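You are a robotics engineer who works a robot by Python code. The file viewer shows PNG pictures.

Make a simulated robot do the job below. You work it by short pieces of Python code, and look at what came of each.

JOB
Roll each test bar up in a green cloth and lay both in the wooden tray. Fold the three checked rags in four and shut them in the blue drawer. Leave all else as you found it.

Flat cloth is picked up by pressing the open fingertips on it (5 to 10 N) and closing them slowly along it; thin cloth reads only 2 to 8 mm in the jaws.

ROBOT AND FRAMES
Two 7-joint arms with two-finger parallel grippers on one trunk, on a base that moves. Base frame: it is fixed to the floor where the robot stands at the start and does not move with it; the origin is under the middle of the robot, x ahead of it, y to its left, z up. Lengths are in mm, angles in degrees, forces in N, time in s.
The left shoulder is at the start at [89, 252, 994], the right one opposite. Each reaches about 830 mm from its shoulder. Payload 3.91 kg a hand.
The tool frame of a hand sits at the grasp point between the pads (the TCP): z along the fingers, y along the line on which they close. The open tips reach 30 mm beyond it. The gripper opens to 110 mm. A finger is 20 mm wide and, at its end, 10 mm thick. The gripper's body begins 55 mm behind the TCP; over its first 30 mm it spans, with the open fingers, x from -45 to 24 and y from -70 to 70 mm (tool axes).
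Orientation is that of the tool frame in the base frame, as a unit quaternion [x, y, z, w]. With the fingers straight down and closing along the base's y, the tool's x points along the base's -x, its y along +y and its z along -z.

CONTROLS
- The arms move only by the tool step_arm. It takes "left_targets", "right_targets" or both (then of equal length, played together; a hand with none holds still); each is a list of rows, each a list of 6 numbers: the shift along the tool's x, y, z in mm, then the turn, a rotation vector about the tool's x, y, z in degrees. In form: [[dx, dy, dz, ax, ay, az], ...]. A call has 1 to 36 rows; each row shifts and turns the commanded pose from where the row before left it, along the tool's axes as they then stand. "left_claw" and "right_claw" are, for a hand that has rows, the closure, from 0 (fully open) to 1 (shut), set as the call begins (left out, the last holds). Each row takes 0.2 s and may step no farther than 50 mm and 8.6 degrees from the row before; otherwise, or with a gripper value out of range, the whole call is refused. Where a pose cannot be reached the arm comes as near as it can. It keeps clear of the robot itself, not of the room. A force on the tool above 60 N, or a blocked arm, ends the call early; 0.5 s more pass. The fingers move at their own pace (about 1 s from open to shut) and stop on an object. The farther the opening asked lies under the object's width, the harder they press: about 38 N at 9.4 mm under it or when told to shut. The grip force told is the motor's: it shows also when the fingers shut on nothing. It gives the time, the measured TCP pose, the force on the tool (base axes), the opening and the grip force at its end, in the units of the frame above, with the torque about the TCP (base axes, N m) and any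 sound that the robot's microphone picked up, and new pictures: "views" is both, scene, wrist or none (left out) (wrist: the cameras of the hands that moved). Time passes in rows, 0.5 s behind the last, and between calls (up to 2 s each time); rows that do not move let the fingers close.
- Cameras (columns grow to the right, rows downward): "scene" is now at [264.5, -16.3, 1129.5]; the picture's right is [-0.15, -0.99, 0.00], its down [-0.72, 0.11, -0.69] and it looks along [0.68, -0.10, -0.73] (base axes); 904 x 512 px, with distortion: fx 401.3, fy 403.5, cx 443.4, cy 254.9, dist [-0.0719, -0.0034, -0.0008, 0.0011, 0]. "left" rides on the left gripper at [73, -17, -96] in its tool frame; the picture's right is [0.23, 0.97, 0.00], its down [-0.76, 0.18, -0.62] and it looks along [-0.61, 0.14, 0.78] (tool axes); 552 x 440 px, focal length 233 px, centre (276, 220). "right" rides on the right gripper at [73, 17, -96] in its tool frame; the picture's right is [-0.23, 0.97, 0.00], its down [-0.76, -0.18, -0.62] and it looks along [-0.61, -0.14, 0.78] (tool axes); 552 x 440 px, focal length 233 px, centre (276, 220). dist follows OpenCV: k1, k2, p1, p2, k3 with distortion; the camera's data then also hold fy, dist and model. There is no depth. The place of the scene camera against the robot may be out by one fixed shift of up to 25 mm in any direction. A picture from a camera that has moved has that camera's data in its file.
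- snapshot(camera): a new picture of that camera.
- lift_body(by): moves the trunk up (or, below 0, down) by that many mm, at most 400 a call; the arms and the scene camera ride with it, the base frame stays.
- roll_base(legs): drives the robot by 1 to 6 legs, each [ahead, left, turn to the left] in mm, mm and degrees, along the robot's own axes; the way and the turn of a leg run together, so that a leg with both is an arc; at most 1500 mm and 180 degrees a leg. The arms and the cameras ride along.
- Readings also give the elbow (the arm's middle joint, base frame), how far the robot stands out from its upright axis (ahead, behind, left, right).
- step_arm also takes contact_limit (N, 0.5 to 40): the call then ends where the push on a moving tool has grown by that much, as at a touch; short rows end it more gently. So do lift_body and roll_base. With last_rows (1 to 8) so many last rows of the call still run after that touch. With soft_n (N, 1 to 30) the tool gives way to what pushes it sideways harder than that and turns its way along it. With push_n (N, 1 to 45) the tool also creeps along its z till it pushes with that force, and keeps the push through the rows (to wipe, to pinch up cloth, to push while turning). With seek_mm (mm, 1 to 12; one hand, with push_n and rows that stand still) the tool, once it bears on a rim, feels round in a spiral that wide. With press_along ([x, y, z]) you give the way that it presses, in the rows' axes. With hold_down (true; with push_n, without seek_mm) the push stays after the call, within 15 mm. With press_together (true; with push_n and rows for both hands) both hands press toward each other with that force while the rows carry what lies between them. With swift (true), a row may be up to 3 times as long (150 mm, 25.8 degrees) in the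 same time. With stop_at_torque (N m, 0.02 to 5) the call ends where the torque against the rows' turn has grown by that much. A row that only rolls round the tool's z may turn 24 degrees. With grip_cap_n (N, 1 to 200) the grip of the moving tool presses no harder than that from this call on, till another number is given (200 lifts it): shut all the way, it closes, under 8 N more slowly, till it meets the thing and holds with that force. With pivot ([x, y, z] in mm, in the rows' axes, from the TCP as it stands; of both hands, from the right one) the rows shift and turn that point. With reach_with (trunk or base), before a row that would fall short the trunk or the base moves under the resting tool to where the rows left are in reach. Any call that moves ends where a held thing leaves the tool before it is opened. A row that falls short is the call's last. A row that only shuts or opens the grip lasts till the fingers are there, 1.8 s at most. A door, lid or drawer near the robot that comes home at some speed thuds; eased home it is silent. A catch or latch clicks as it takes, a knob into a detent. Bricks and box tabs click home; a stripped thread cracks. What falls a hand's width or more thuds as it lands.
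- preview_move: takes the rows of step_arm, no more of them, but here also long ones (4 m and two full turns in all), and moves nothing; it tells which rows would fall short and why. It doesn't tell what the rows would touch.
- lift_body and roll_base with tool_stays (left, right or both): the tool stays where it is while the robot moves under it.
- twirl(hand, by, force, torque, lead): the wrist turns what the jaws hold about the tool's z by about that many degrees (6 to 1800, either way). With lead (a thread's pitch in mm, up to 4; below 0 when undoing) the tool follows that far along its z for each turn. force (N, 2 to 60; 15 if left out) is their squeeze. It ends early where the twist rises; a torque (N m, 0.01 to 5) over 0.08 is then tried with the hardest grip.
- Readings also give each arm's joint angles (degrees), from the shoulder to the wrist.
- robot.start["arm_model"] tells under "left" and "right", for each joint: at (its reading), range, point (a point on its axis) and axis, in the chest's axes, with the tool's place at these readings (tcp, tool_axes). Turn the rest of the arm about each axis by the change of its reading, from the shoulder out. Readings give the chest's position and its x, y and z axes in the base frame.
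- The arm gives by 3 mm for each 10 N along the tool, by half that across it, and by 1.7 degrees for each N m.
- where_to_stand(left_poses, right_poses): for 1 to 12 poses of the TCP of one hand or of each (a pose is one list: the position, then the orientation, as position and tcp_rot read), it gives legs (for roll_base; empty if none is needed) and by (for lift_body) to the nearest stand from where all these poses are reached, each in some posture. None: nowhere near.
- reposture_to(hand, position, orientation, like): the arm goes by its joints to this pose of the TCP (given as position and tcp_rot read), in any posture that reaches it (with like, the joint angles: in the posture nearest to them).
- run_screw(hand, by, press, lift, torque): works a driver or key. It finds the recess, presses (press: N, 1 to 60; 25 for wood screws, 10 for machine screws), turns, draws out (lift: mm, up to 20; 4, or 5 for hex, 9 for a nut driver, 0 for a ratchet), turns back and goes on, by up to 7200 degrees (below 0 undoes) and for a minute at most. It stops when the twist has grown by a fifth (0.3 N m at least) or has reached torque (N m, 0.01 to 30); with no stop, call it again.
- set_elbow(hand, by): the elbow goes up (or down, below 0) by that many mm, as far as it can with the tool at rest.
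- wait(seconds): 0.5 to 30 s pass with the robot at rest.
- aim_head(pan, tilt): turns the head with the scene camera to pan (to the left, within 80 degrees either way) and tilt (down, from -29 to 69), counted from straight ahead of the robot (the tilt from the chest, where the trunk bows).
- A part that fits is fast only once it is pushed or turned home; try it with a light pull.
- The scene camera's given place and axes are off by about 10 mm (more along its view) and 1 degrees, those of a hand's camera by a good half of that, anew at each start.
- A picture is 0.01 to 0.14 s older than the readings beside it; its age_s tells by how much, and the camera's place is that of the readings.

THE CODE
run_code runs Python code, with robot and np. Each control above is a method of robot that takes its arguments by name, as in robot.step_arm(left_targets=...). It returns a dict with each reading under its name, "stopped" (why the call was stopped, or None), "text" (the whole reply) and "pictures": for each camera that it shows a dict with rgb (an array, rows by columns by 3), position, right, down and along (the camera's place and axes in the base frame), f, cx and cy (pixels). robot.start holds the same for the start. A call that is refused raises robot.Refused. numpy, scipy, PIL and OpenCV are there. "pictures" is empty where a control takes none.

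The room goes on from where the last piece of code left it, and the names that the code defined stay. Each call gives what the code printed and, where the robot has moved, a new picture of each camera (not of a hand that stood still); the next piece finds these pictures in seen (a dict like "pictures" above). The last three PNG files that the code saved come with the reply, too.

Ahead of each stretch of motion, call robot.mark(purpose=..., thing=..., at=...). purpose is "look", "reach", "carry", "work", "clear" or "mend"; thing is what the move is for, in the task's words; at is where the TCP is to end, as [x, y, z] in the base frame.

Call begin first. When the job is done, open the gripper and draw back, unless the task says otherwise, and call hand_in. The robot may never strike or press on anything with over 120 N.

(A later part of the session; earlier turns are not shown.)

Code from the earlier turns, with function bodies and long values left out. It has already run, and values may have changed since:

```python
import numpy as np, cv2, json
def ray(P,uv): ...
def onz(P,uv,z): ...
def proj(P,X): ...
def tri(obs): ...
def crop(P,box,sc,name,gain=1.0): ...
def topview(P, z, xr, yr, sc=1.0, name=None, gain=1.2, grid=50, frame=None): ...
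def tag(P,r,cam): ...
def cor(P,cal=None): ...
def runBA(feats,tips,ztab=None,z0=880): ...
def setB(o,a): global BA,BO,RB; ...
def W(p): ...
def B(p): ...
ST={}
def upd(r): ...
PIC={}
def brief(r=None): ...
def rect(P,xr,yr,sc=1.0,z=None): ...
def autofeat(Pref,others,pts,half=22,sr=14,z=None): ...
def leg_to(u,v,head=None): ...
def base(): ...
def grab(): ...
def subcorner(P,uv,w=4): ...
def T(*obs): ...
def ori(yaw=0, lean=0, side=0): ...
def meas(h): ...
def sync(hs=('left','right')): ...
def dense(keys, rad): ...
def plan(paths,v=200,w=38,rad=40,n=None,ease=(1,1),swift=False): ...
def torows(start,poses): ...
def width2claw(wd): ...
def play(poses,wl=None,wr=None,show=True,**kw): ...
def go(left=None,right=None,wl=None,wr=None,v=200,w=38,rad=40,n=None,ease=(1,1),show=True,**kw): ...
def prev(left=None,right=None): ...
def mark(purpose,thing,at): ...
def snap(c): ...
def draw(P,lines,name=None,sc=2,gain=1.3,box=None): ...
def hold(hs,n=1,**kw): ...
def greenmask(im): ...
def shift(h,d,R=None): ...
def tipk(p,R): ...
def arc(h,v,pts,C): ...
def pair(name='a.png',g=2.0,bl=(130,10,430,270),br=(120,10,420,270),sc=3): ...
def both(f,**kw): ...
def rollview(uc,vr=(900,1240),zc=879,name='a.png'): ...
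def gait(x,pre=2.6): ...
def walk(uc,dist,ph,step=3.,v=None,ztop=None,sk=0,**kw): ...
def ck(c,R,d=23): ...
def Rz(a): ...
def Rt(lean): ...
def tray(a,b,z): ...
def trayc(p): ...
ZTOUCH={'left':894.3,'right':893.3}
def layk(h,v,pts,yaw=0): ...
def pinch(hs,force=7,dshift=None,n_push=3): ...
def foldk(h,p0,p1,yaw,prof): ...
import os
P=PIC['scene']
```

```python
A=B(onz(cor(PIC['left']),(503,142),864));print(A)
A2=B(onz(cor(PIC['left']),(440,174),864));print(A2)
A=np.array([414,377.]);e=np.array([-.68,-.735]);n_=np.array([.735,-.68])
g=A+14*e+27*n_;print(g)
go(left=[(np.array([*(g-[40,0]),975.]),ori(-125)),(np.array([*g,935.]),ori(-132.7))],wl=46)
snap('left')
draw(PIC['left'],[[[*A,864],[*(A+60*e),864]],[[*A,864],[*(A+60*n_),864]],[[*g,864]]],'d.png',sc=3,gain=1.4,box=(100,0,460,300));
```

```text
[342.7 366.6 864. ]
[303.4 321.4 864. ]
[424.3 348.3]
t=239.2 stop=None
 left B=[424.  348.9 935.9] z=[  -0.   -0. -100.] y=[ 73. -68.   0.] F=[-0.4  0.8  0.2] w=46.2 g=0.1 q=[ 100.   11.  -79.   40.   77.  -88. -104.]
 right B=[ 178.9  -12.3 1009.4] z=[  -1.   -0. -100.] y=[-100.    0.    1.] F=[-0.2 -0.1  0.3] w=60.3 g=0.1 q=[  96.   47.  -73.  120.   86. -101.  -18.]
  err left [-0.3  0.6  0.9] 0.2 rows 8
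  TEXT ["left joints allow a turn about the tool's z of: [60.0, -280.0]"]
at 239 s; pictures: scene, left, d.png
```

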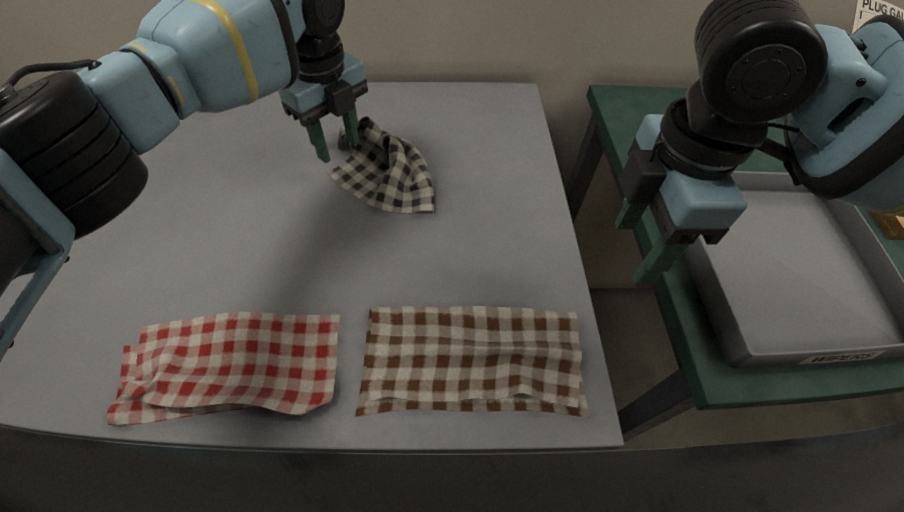

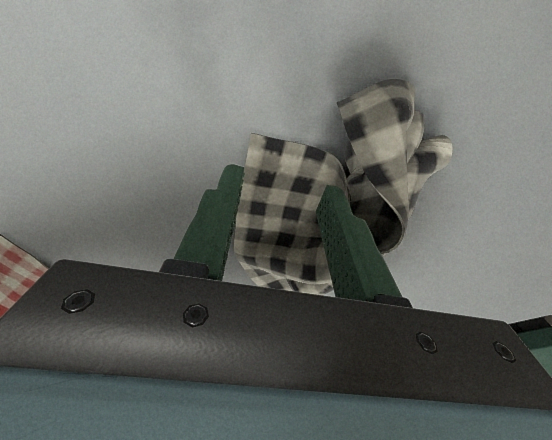

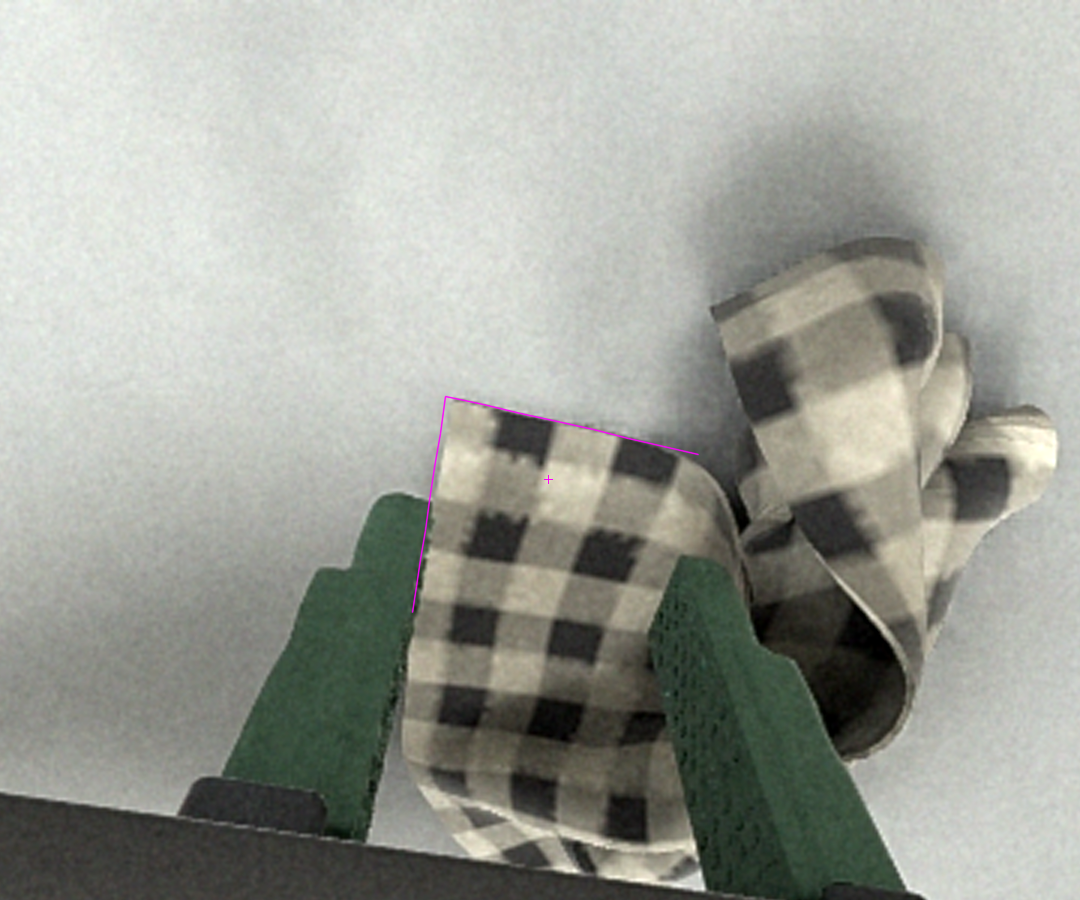

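```python
mark('reach','black checked rag',[*g,894])
go(left=[(np.array([*g,ZTOUCH['left']+0.5]),ori(-132.7))],v=110,show=False)
mark('work','black checked rag',[*(g+14*n_),893])
pinch(['left'],7,{'left':[*(14*n_),0]})
snap('left');crop(PIC['left'],(130,40,450,300),3,'a.png',1.6)
```

```text
TEXT ["left joints allow a turn about the tool's z of: [60.0, -280.0]"]
  TEXT ["left joints allow a turn about the tool's z of: [60.0, -280.0]"]
t=242.4 stop=None
 left B=[434.7 337.7 895. ] z=[   1.   -1. -100.] y=[ 73. -68.   1.] F=[ 0.3 -0.1  5.3] w=3.0 g=8.0 q=[  98.    2.  -79.   24.   75.  -83. -112.]
 right B=[ 178.5  -12.4 1009.4] z=[  -1.   -0. -100.] y=[-100.    0.    1.] F=[ 0.  -0.1  0.3] w=60.3 g=0.1 q=[  96.   47.  -73.  120.   86. -101.  -18.]
  err left [0. 0. 0.] 0.0 rows 4
  TEXT ["left joints allow a turn about the tool's z of: [60.0, -280.0]"]
closing took 1.2
at 242 s; pictures: scene, left, a.png
```

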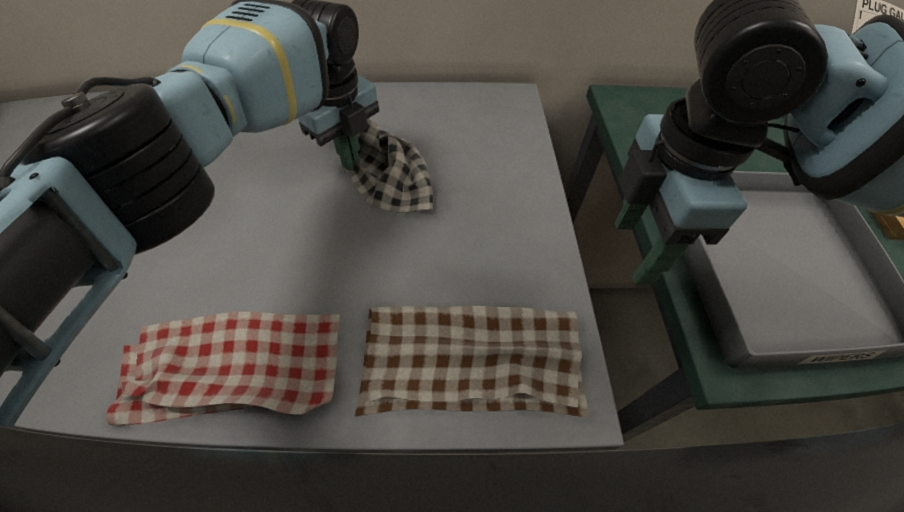

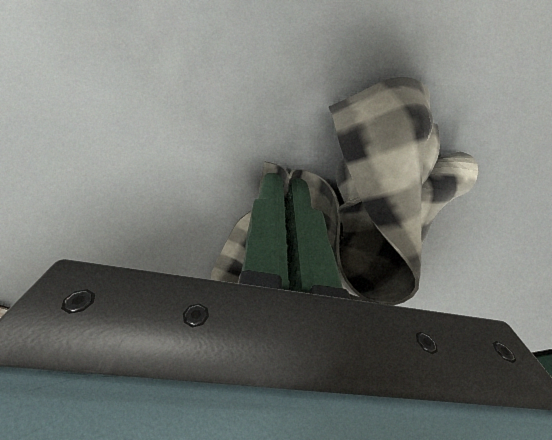

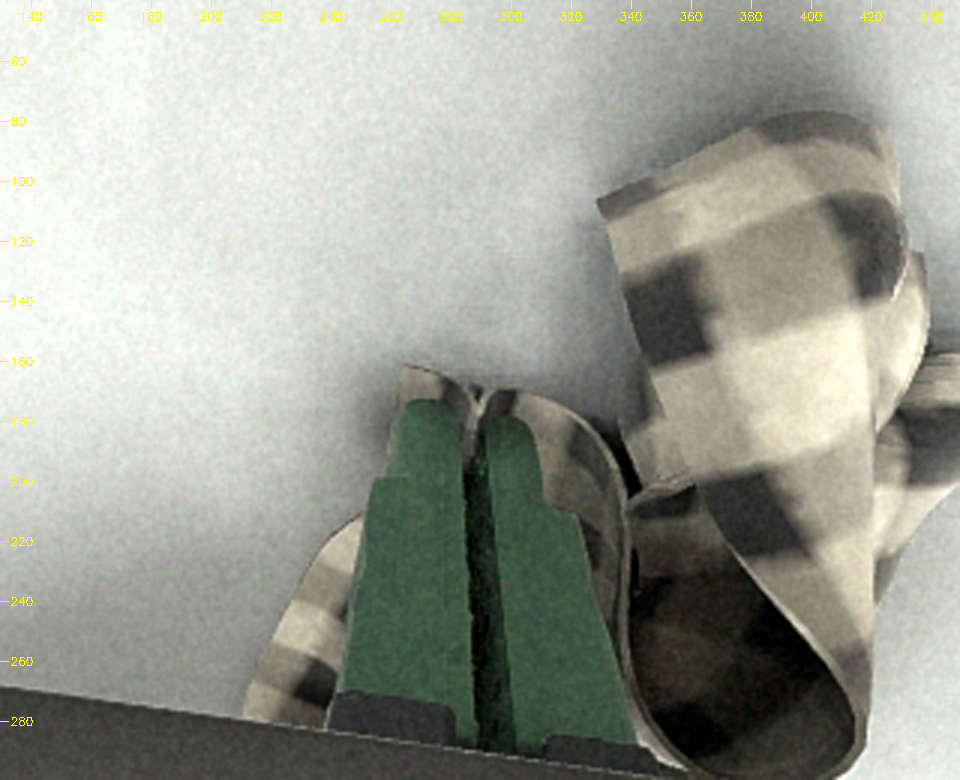

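```python
k=[(np.array([420,325,990.]),ori(-125,-5)),tipk([300,300,1215],ori(-90,-35))]
r=prev(left=k)
if 'every row' in r['text']:
    mark('work','black checked rag',k[-1][0])
    go(left=k,v=200,rad=60)
    snap('right');snap('scene')
    crop(PIC['scene'],(200,0,560,400),2.5,'a.png',1.5)
```

```text
every row is in reach
t=245.2 stop=None
 left B=[ 283.7  299.1 1238.8] z=[ 57.   1. -82.] y=[82. -0. 57.] F=[-0.8  0.2 -0.6] w=3.0 g=8.1 q=[ 125.   30.  -72.  105.   75. -102.  -19.]
 right B=[ 178.9  -12.2 1009.2] z=[  -1.   -0. -100.] y=[-100.    0.    1.] F=[ 0.  -0.1  0.3] w=60.3 g=0.0 q=[  96.   47.  -73.  120.   86. -101.  -18.]
  err left [ 0.9 -0.9 -0.8] 0.7 rows 12
  TEXT ["left joints allow a turn about the tool's z of: [150.0, -190.0]"]
at 245 s; pictures: scene, left, a.png
```

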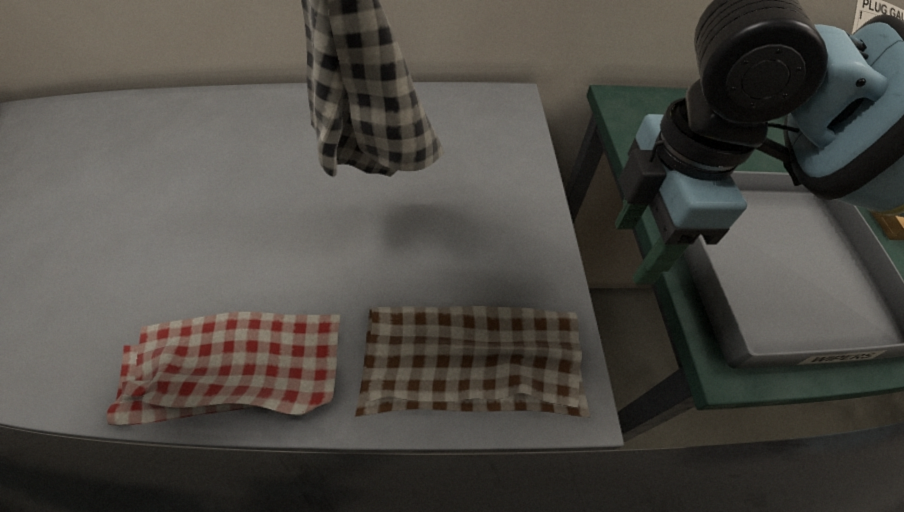

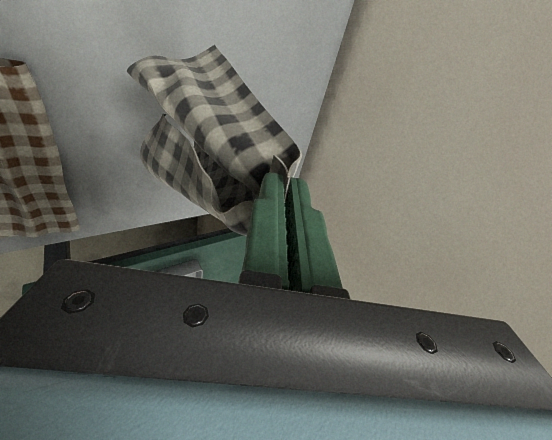

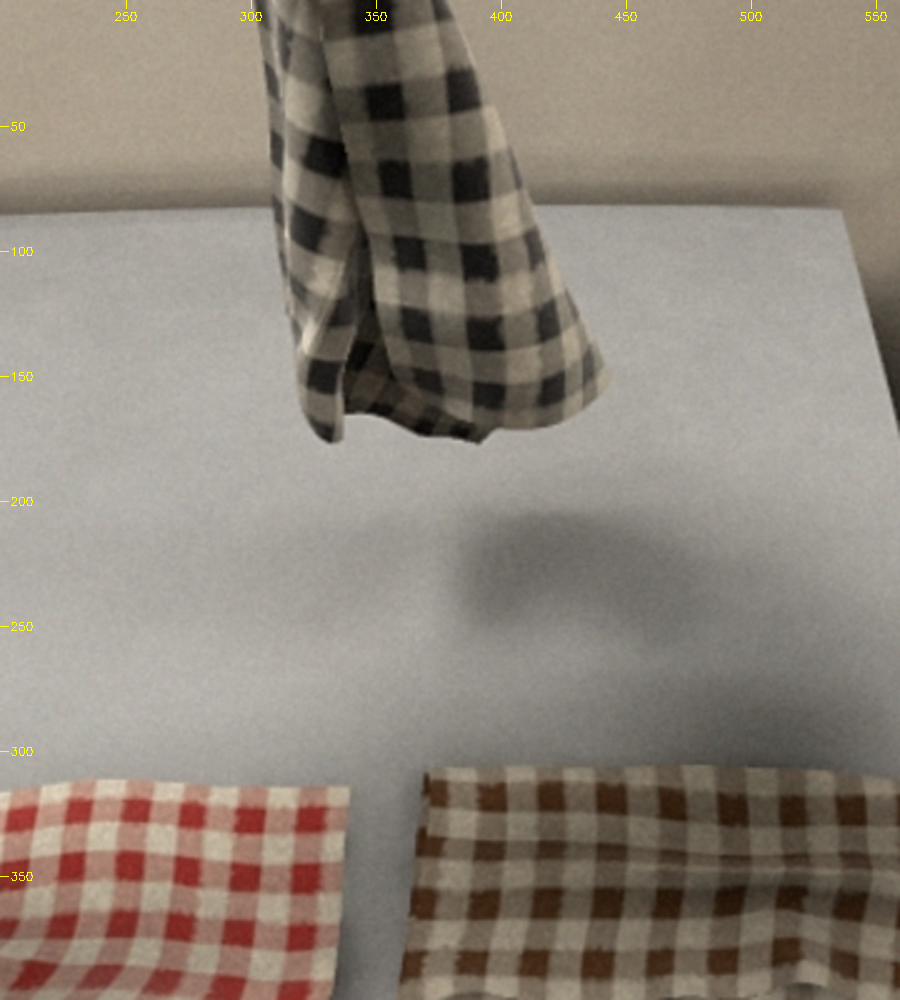

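```python
snap('left');snap('scene');snap('right')
crop(PIC['left'],(110,30,330,250),5,'a.png',1.7)
crop(PIC['scene'],(280,0,460,200),5,'b.png',1.8)
crop(PIC['right'],(0,0,552,440),2,'c.png',1.4)
```

```text
at 247 s; pictures: a.png, b.png, c.png
```

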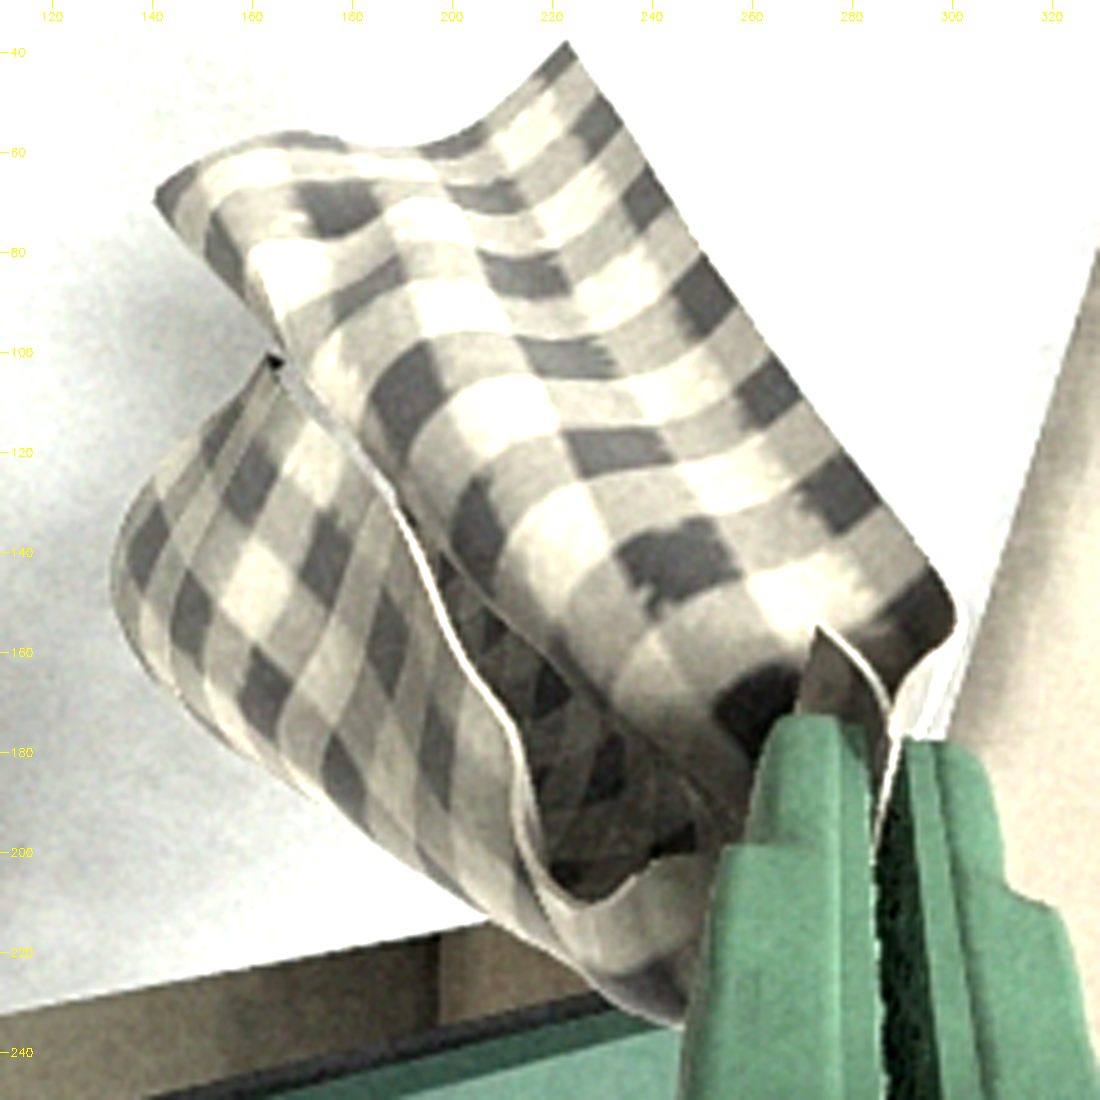

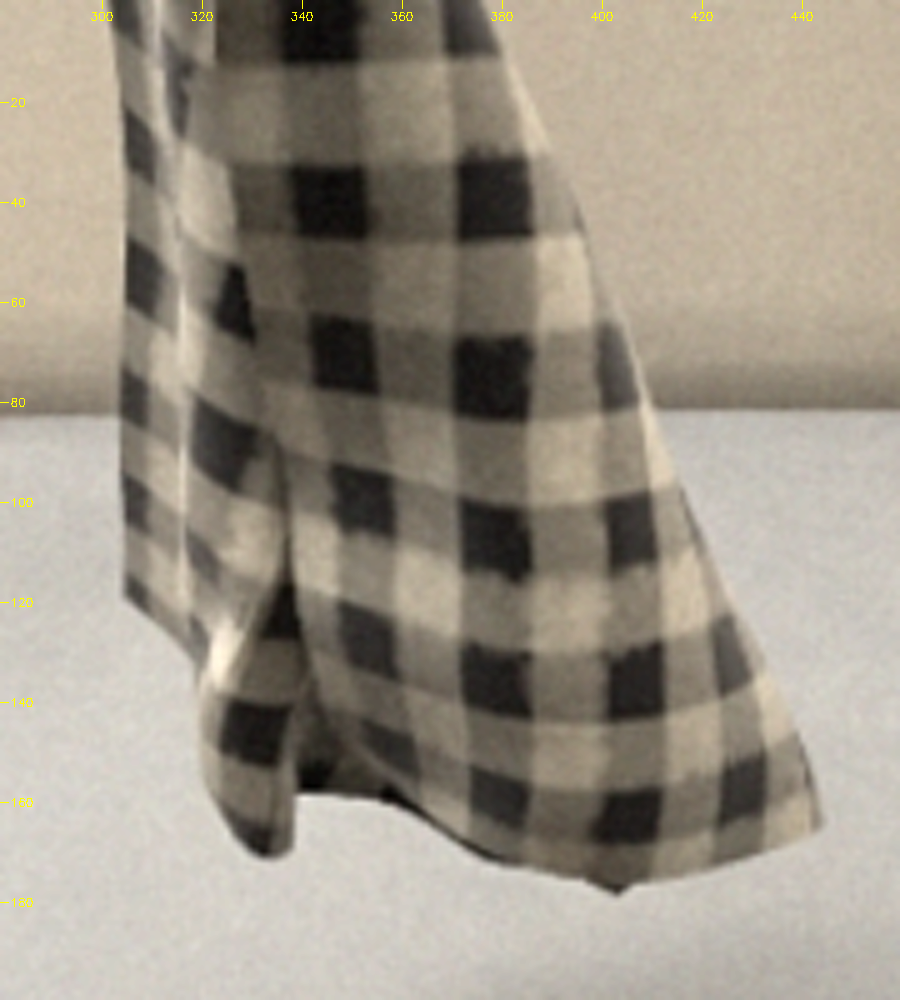

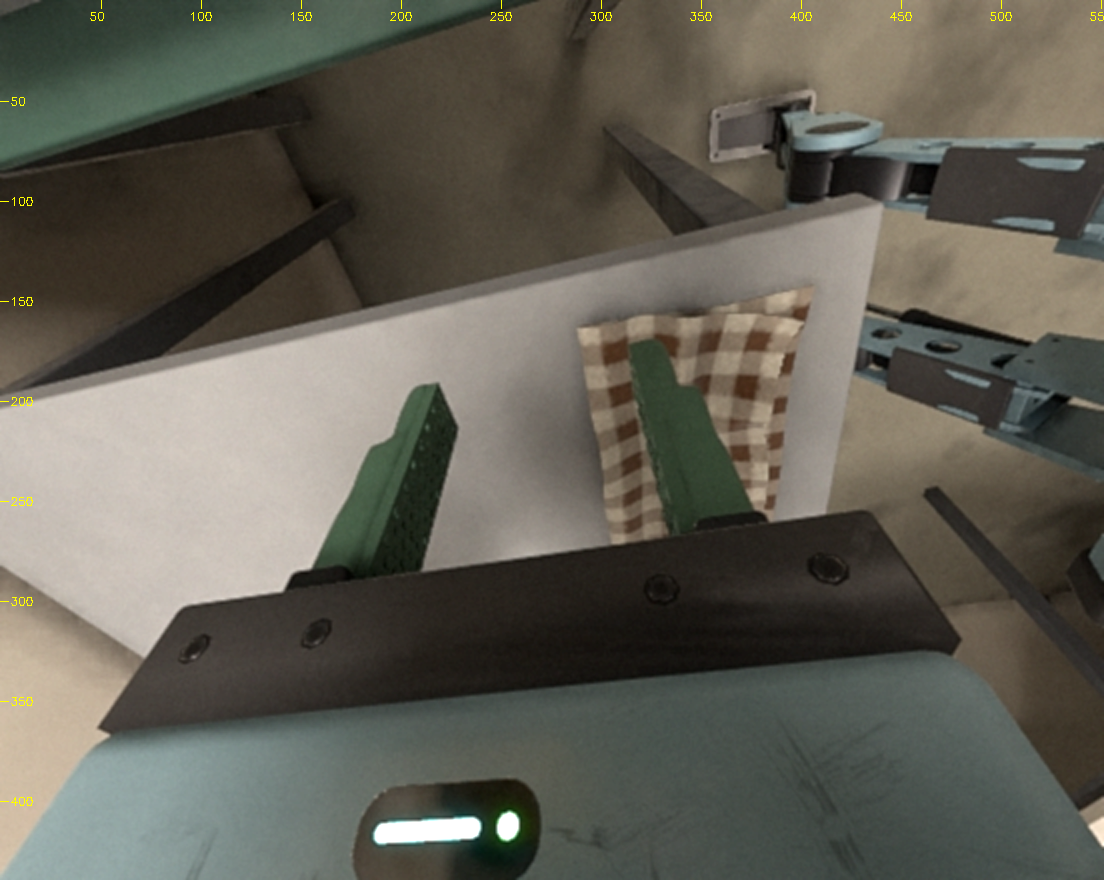

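```python
L=snap('left');S=snap('scene')
crop(L,(110,30,330,250),5,'a.png',1.7)
crop(S,(280,0,460,200),5,'b.png',2.2)
print('D',T((L,(223,38)),(S,(304.5,119))))
def epi(P,uv,Q,zs):
    return [(z,np.round(B(onz(cor(P),uv,z))),np.round(proj(cor(Q),onz(cor(P),uv,z)[None])[0])) for z in zs]
for uv in[(164,101),(140,69),(132,147),(200,160),(213,180)]:
    print(uv)
    for x in epi(L,uv,S,[900,940,980,1020,1100,1160]): print('  ',x)
```

```text
D (array([ 342.1,  356.7, 1025.4]), [array([-1.5, -3.3]), array([ 1.9, -1.3])])
(164, 101)
   (900, array([316., 256., 900.]), array([397., 205.]))
   (940, array([306., 267., 940.]), array([386., 190.]))
   (980, array([296., 278., 980.]), array([372., 173.]))
   (1020, array([ 286.,  289., 1020.]), array([357., 152.]))
   (1100, array([ 266.,  311., 1100.]), array([318., 100.]))
   (1160, array([ 251.,  328., 1160.]), array([277.,  45.]))
(140, 69)
   (900, array([288., 294., 900.]), array([368., 220.]))
   (940, array([281., 301., 940.]), array([357., 204.]))
   (980, array([274., 308., 980.]), array([345., 186.]))
   (1020, array([ 267.,  316., 1020.]), array([331., 164.]))
   (1100, array([ 252.,  330., 1100.]), array([295., 109.]))
   (1160, array([ 242.,  341., 1160.]), array([258.,  52.]))
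(132, 147)
   (900, array([265., 186., 900.]), array([448., 234.]))
   (940, array([260., 204., 940.]), array([434., 217.]))
   (980, array([255., 222., 980.]), array([418., 197.]))
   (1020, array([ 251.,  240., 1020.]), array([399., 175.]))
   (1100, array([ 241.,  276., 1100.]), array([352., 116.]))
   (1160, array([ 234.,  303., 1160.]), array([303.,  56.]))
(200, 160)
   (900, array([373., 157., 900.]), array([466., 176.]))
   (940, array([358., 178., 940.]), array([453., 163.]))
   (980, array([342., 199., 980.]), array([438., 148.]))
   (1020, array([ 326.,  220., 1020.]), array([421., 129.]))
   (1100, array([ 295.,  262., 1100.]), array([374.,  82.]))
   (1160, array([ 271.,  293., 1160.]), array([325.,  32.]))
(213, 180)
   (900, array([402., 110., 900.]), array([496., 163.]))
   (940, array([384., 136., 940.]), array([483., 151.]))
   (980, array([365., 161., 980.]), array([467., 136.]))
   (1020, array([ 347.,  187., 1020.]), array([448., 119.]))
   (1100, array([ 309.,  238., 1100.]), array([399.,  74.]))
   (1160, array([ 281.,  277., 1160.]), array([346.,  26.]))
at 250 s; pictures: a.png, b.png
```

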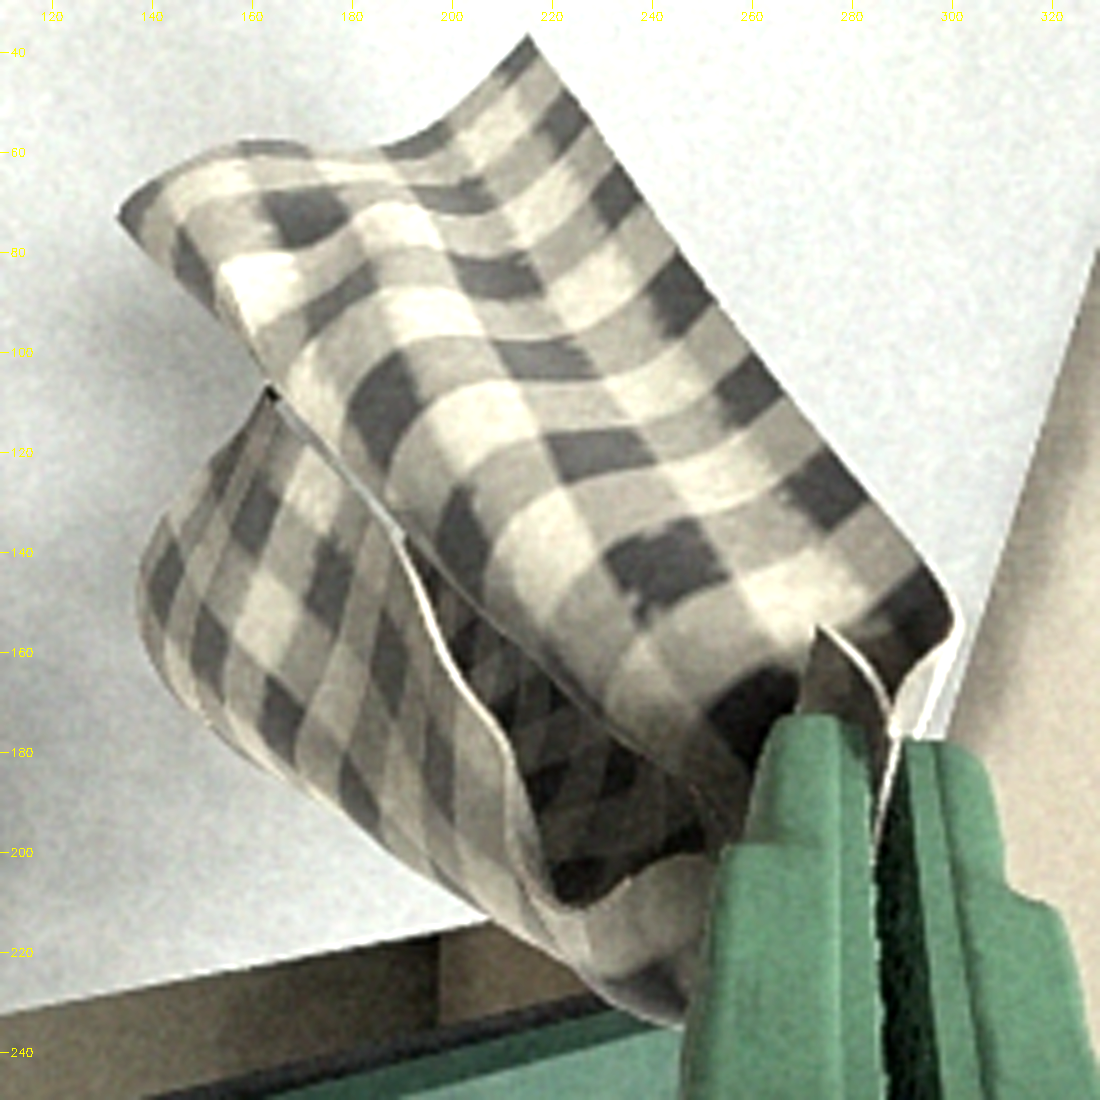

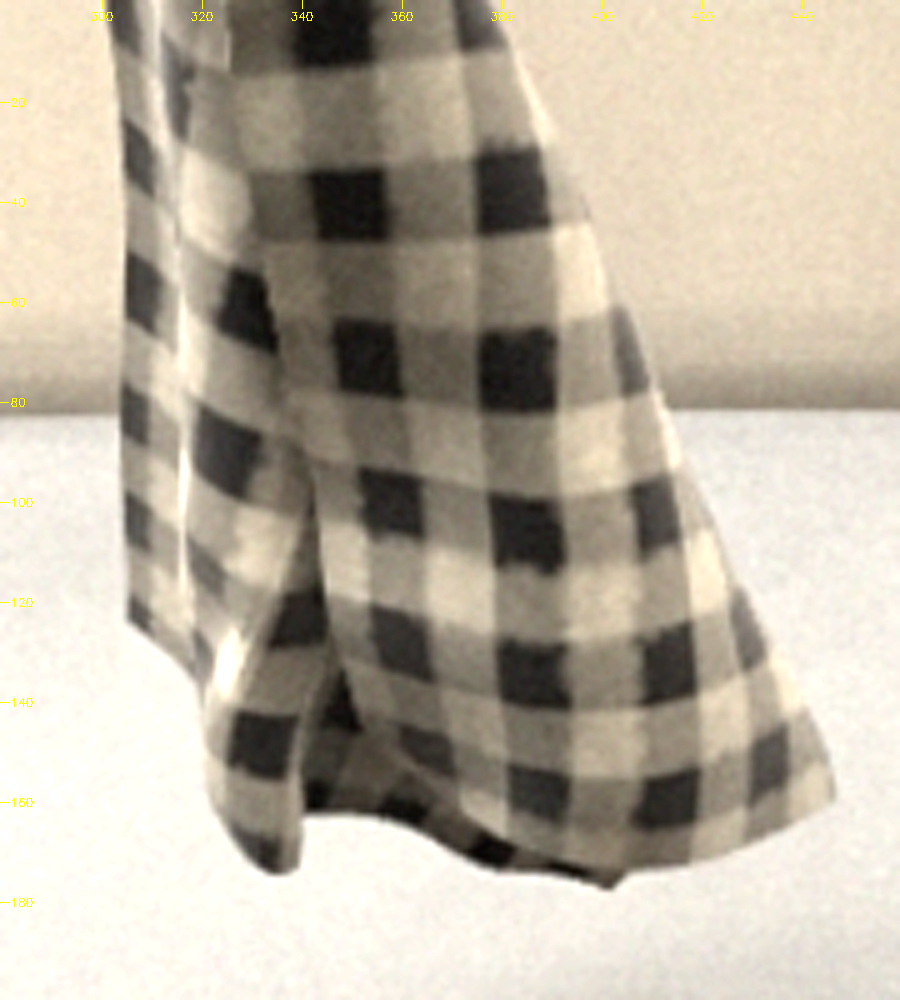

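```python
mark('carry','black checked rag',[190,870,1239])
upd(robot.roll_base(legs=[leg_to(-330,755)]));sync();print(base());brief()
b=base()[0]
RL=Rz(25)@ori(-180,-70) if np.shape(Rz(25))==(3,3) else None
RR=Rz(25)@ori(0,-75)
print(np.round(RL,2),np.round(RR,2))
kl=[tipk([b[0]+560,b[1]+40,1235],RL)]
kr=[tipk([b[0]+440,b[1]-25,1030],RR)]
r=prev(left=kl,right=kr)
```

```text
(array([-323.3,  758.4]), np.float64(-0.81))
t=255.2 stop=None
 left B=[ 194.6  861.4 1238.2] z=[ 57.  -0. -82.] y=[82. -1. 57.] F=[-0.9  0.3 -0.3] w=3.0 g=7.8 q=[ 125.   30.  -72.  106.   74. -102.  -18.]
 right B=[  84.5  552.  1009.1] z=[  -1.   -0. -100.] y=[-100.    2.    1.] F=[ 0.2 -0.   0.4] w=60.3 g=0.0 q=[  96.   47.  -73.  120.   86. -101.  -18.]
[[ 0.3  0.4  0.8]
 [ 0.1 -0.9  0.4]
 [ 0.9  0.  -0.3]] [[-0.2 -0.4  0.9]
 [-0.1  0.9  0.4]
 [-1.   0.  -0.3]]
every row is in reach
at 255 s; pictures: scene, right, left
```

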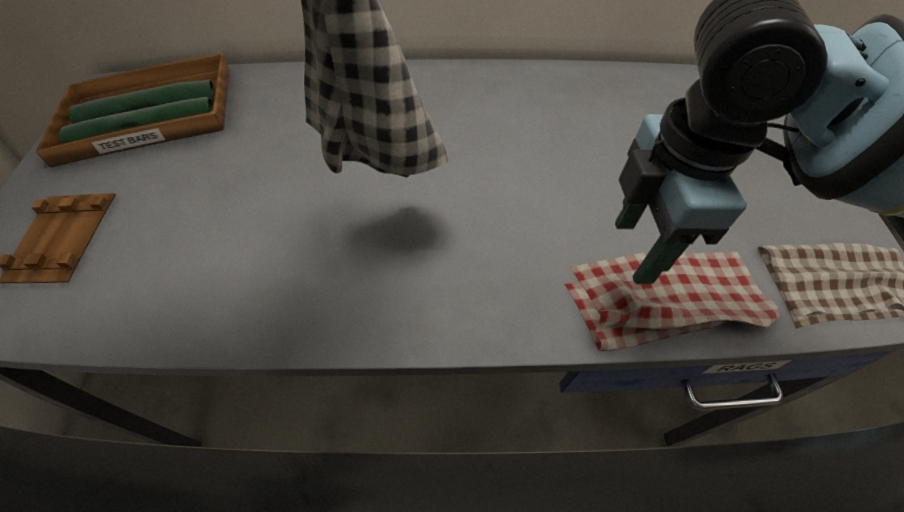

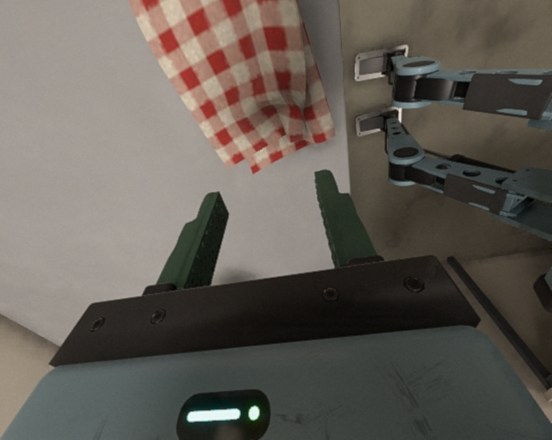

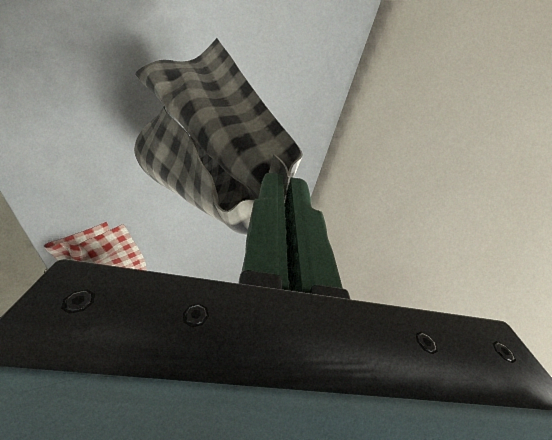

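```python
kl=[tipk([b[0]+600,b[1]+45,1240],RL)]
kr=[tipk([b[0]+440,b[1]-35,1030],RR)]
r=prev(left=kl,right=kr)
if 'every row' in r['text']:
    mark('reach','black checked rag',kr[-1][0])
    go(left=kl,right=kr,wr=50,grip_cap_n=200)
    snap('right');snap('scene');snap('left')
    crop(PIC['scene'],(280,0,560,260),3.5,'a.png',2)
    crop(PIC['right'],(100,0,460,320),3,'b.png',1.6)
```

```text
every row is in reach
t=260.5 stop=None
 left B=[ 250.5  792.  1250.3] z=[ 85.  40. -34.] y=[ 42. -91.  -0.] F=[ 0.1  0.6 -0.9] w=3.0 g=8.2 q=[ 142.    6. -106.   94.   55. -100.  -73.]
 right B=[  89.5  712.1 1038.7] z=[ 88.  41. -25.] y=[-42.  91.   0.] F=[ 2.9 -1.  -0.5] w=50.3 g=0.1 q=[ 59.  32. -68. 142. -12. -77.  59.]
  err left [-0.7  0.5  0. ] 0.3 rows 15
  err right [-1.   0.9  0.9] 0.3 rows 15
  TEXT ["left joints allow a turn about the tool's z of: [100.0, -260.0]", "right joints allow a turn about the tool's z of: [140.0, -320.0]"]
at 261 s; pictures: scene, right, left, a.png, b.png
```

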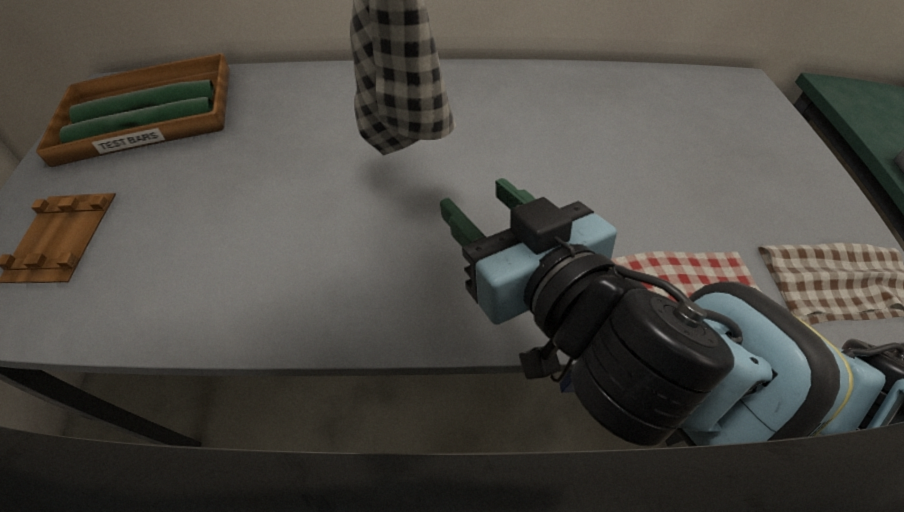

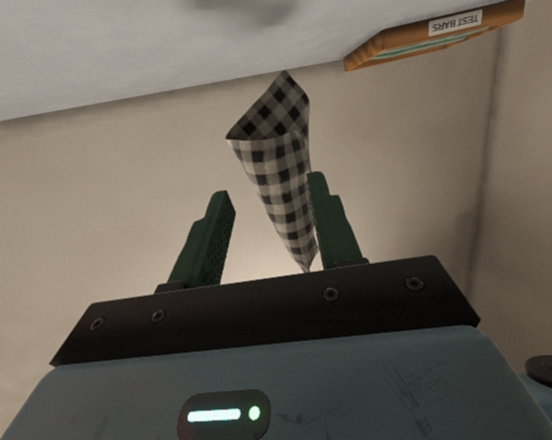

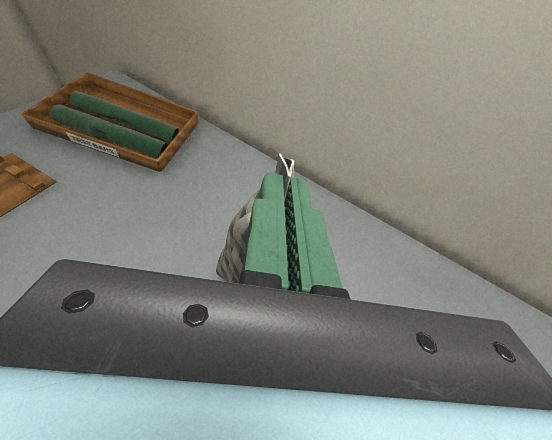

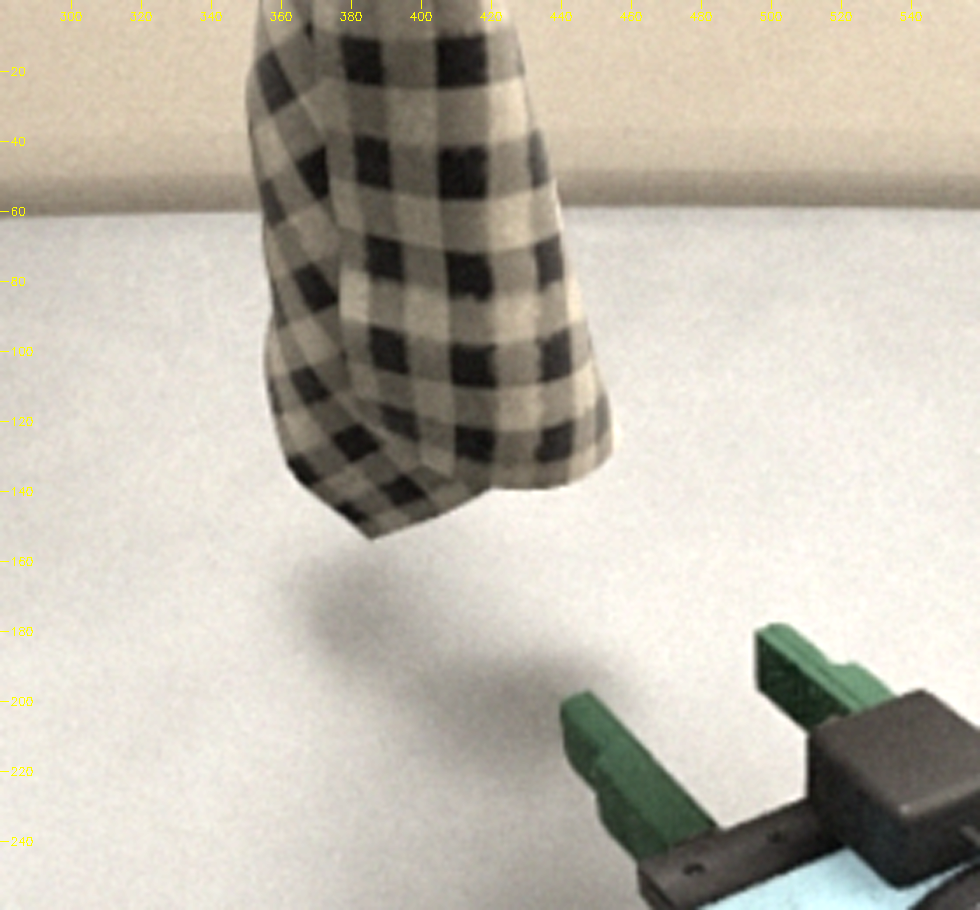

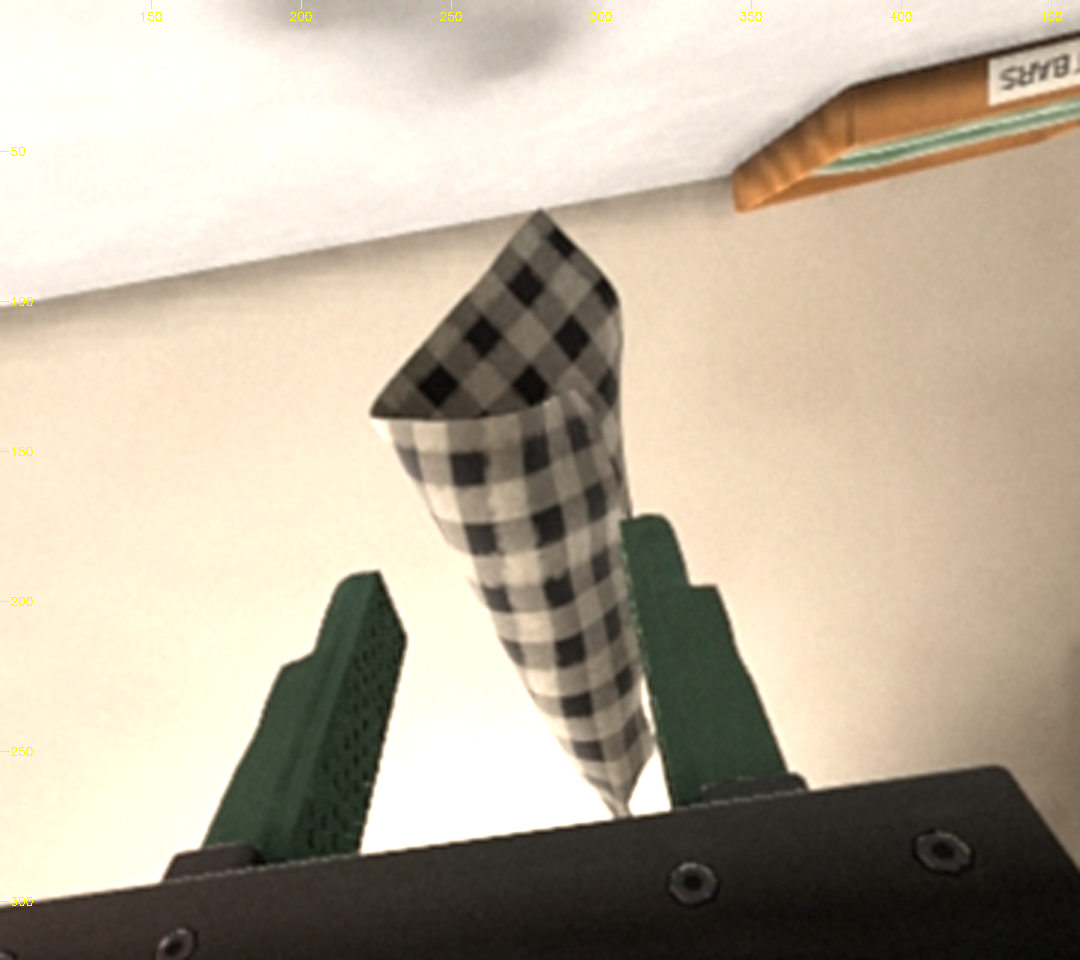

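```python
R_=snap('right');S=snap('scene')
crop(S,(335,60,475,170),8,'a.png',2.4)
crop(R_,(205,55,335,200),7,'b.png',2.0)
print('C',T((R_,(280,70)),(S,(386,153))))
print('rf',T((R_,(224,137)),(S,(455,130))))
print('lf',T((R_,(306,100)),(S,(362,132))))
print('B',T((R_,(291,130)),(S,(381,124))))
```

```text
C (array([303.6, 833.5, 929.1]), [array([ 2.1, -1.7]), array([ 1.9, -1.3])])
rf (array([272.4, 734.9, 992.1]), [array([ 3.3, -1.9]), array([ 3.3, -1.1])])
lf (array([298.6, 862. , 970.6]), [array([ 2.1, -1.5]), array([ 1.9, -1.4])])
B (array([ 277. ,  826.9, 1001.7]), [array([ 5.2, -3.2]), array([ 5.3, -3.1])])
at 263 s; pictures: a.png, b.png
```

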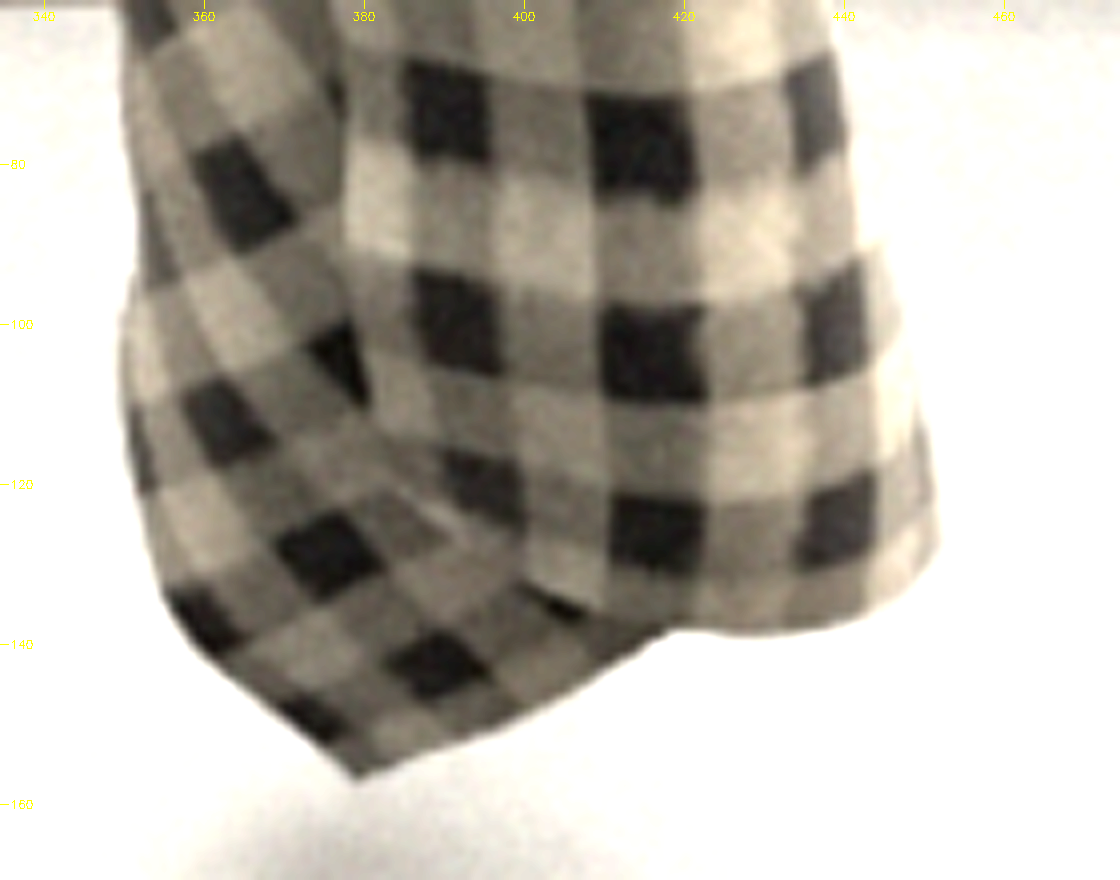

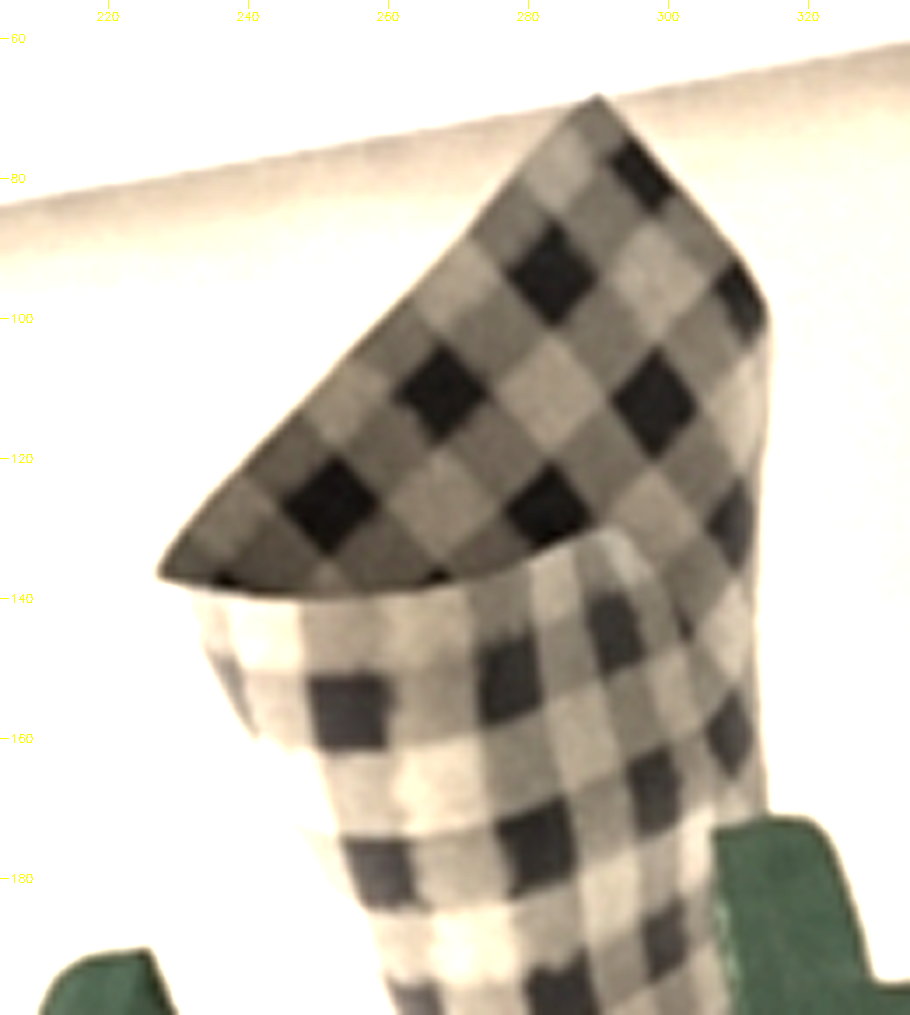

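```python
RL2=Rz(-58)@ori(-180,-70);RR2=Rz(58)@ori(0,-75)
kl=[tipk([235,850,1240],RL2)]
kr=[tipk([185,675,1045],RR2)]
r=prev(left=kl,right=kr)
if 'every row' in r['text']:
    mark('reach','black checked rag',kr[-1][0])
    go(left=kl,right=kr,wr=50,w=32)
    snap('right');snap('scene')
    crop(PIC['scene'],(250,0,560,260),3.5,'a.png',2)
    crop(PIC['right'],(100,0,460,320),3,'b.png',1.6)
```

```text
every row is in reach
t=269.1 stop=None
 left B=[ 219.6  873.8 1251.4] z=[ 50. -80. -34.] y=[-85. -53.   0.] F=[-0.4  0.2 -0.1] w=3.0 g=8.4 q=[ 168.   40. -146.  110.   38.   15.  -96.]
 right B=[ 169.6  650.7 1053.2] z=[ 51.  82. -25.] y=[-85.  53.   0.] F=[ 2.4 -0.5 -0.5] w=50.3 g=0.1 q=[ 94.  58. -88. 121.  47. -10.  30.]
  err left [-0.5 -0.1  1.1] 0.2 rows 15
  err right [-0.1  0.2  0.4] 0.3 rows 15
  TEXT ["left joints allow a turn about the tool's z of: [170.0, -270.0]", "right joints allow a turn about the tool's z of: [210.0, -330.0]"]
at 269 s; pictures: scene, right, left, a.png, b.png
```

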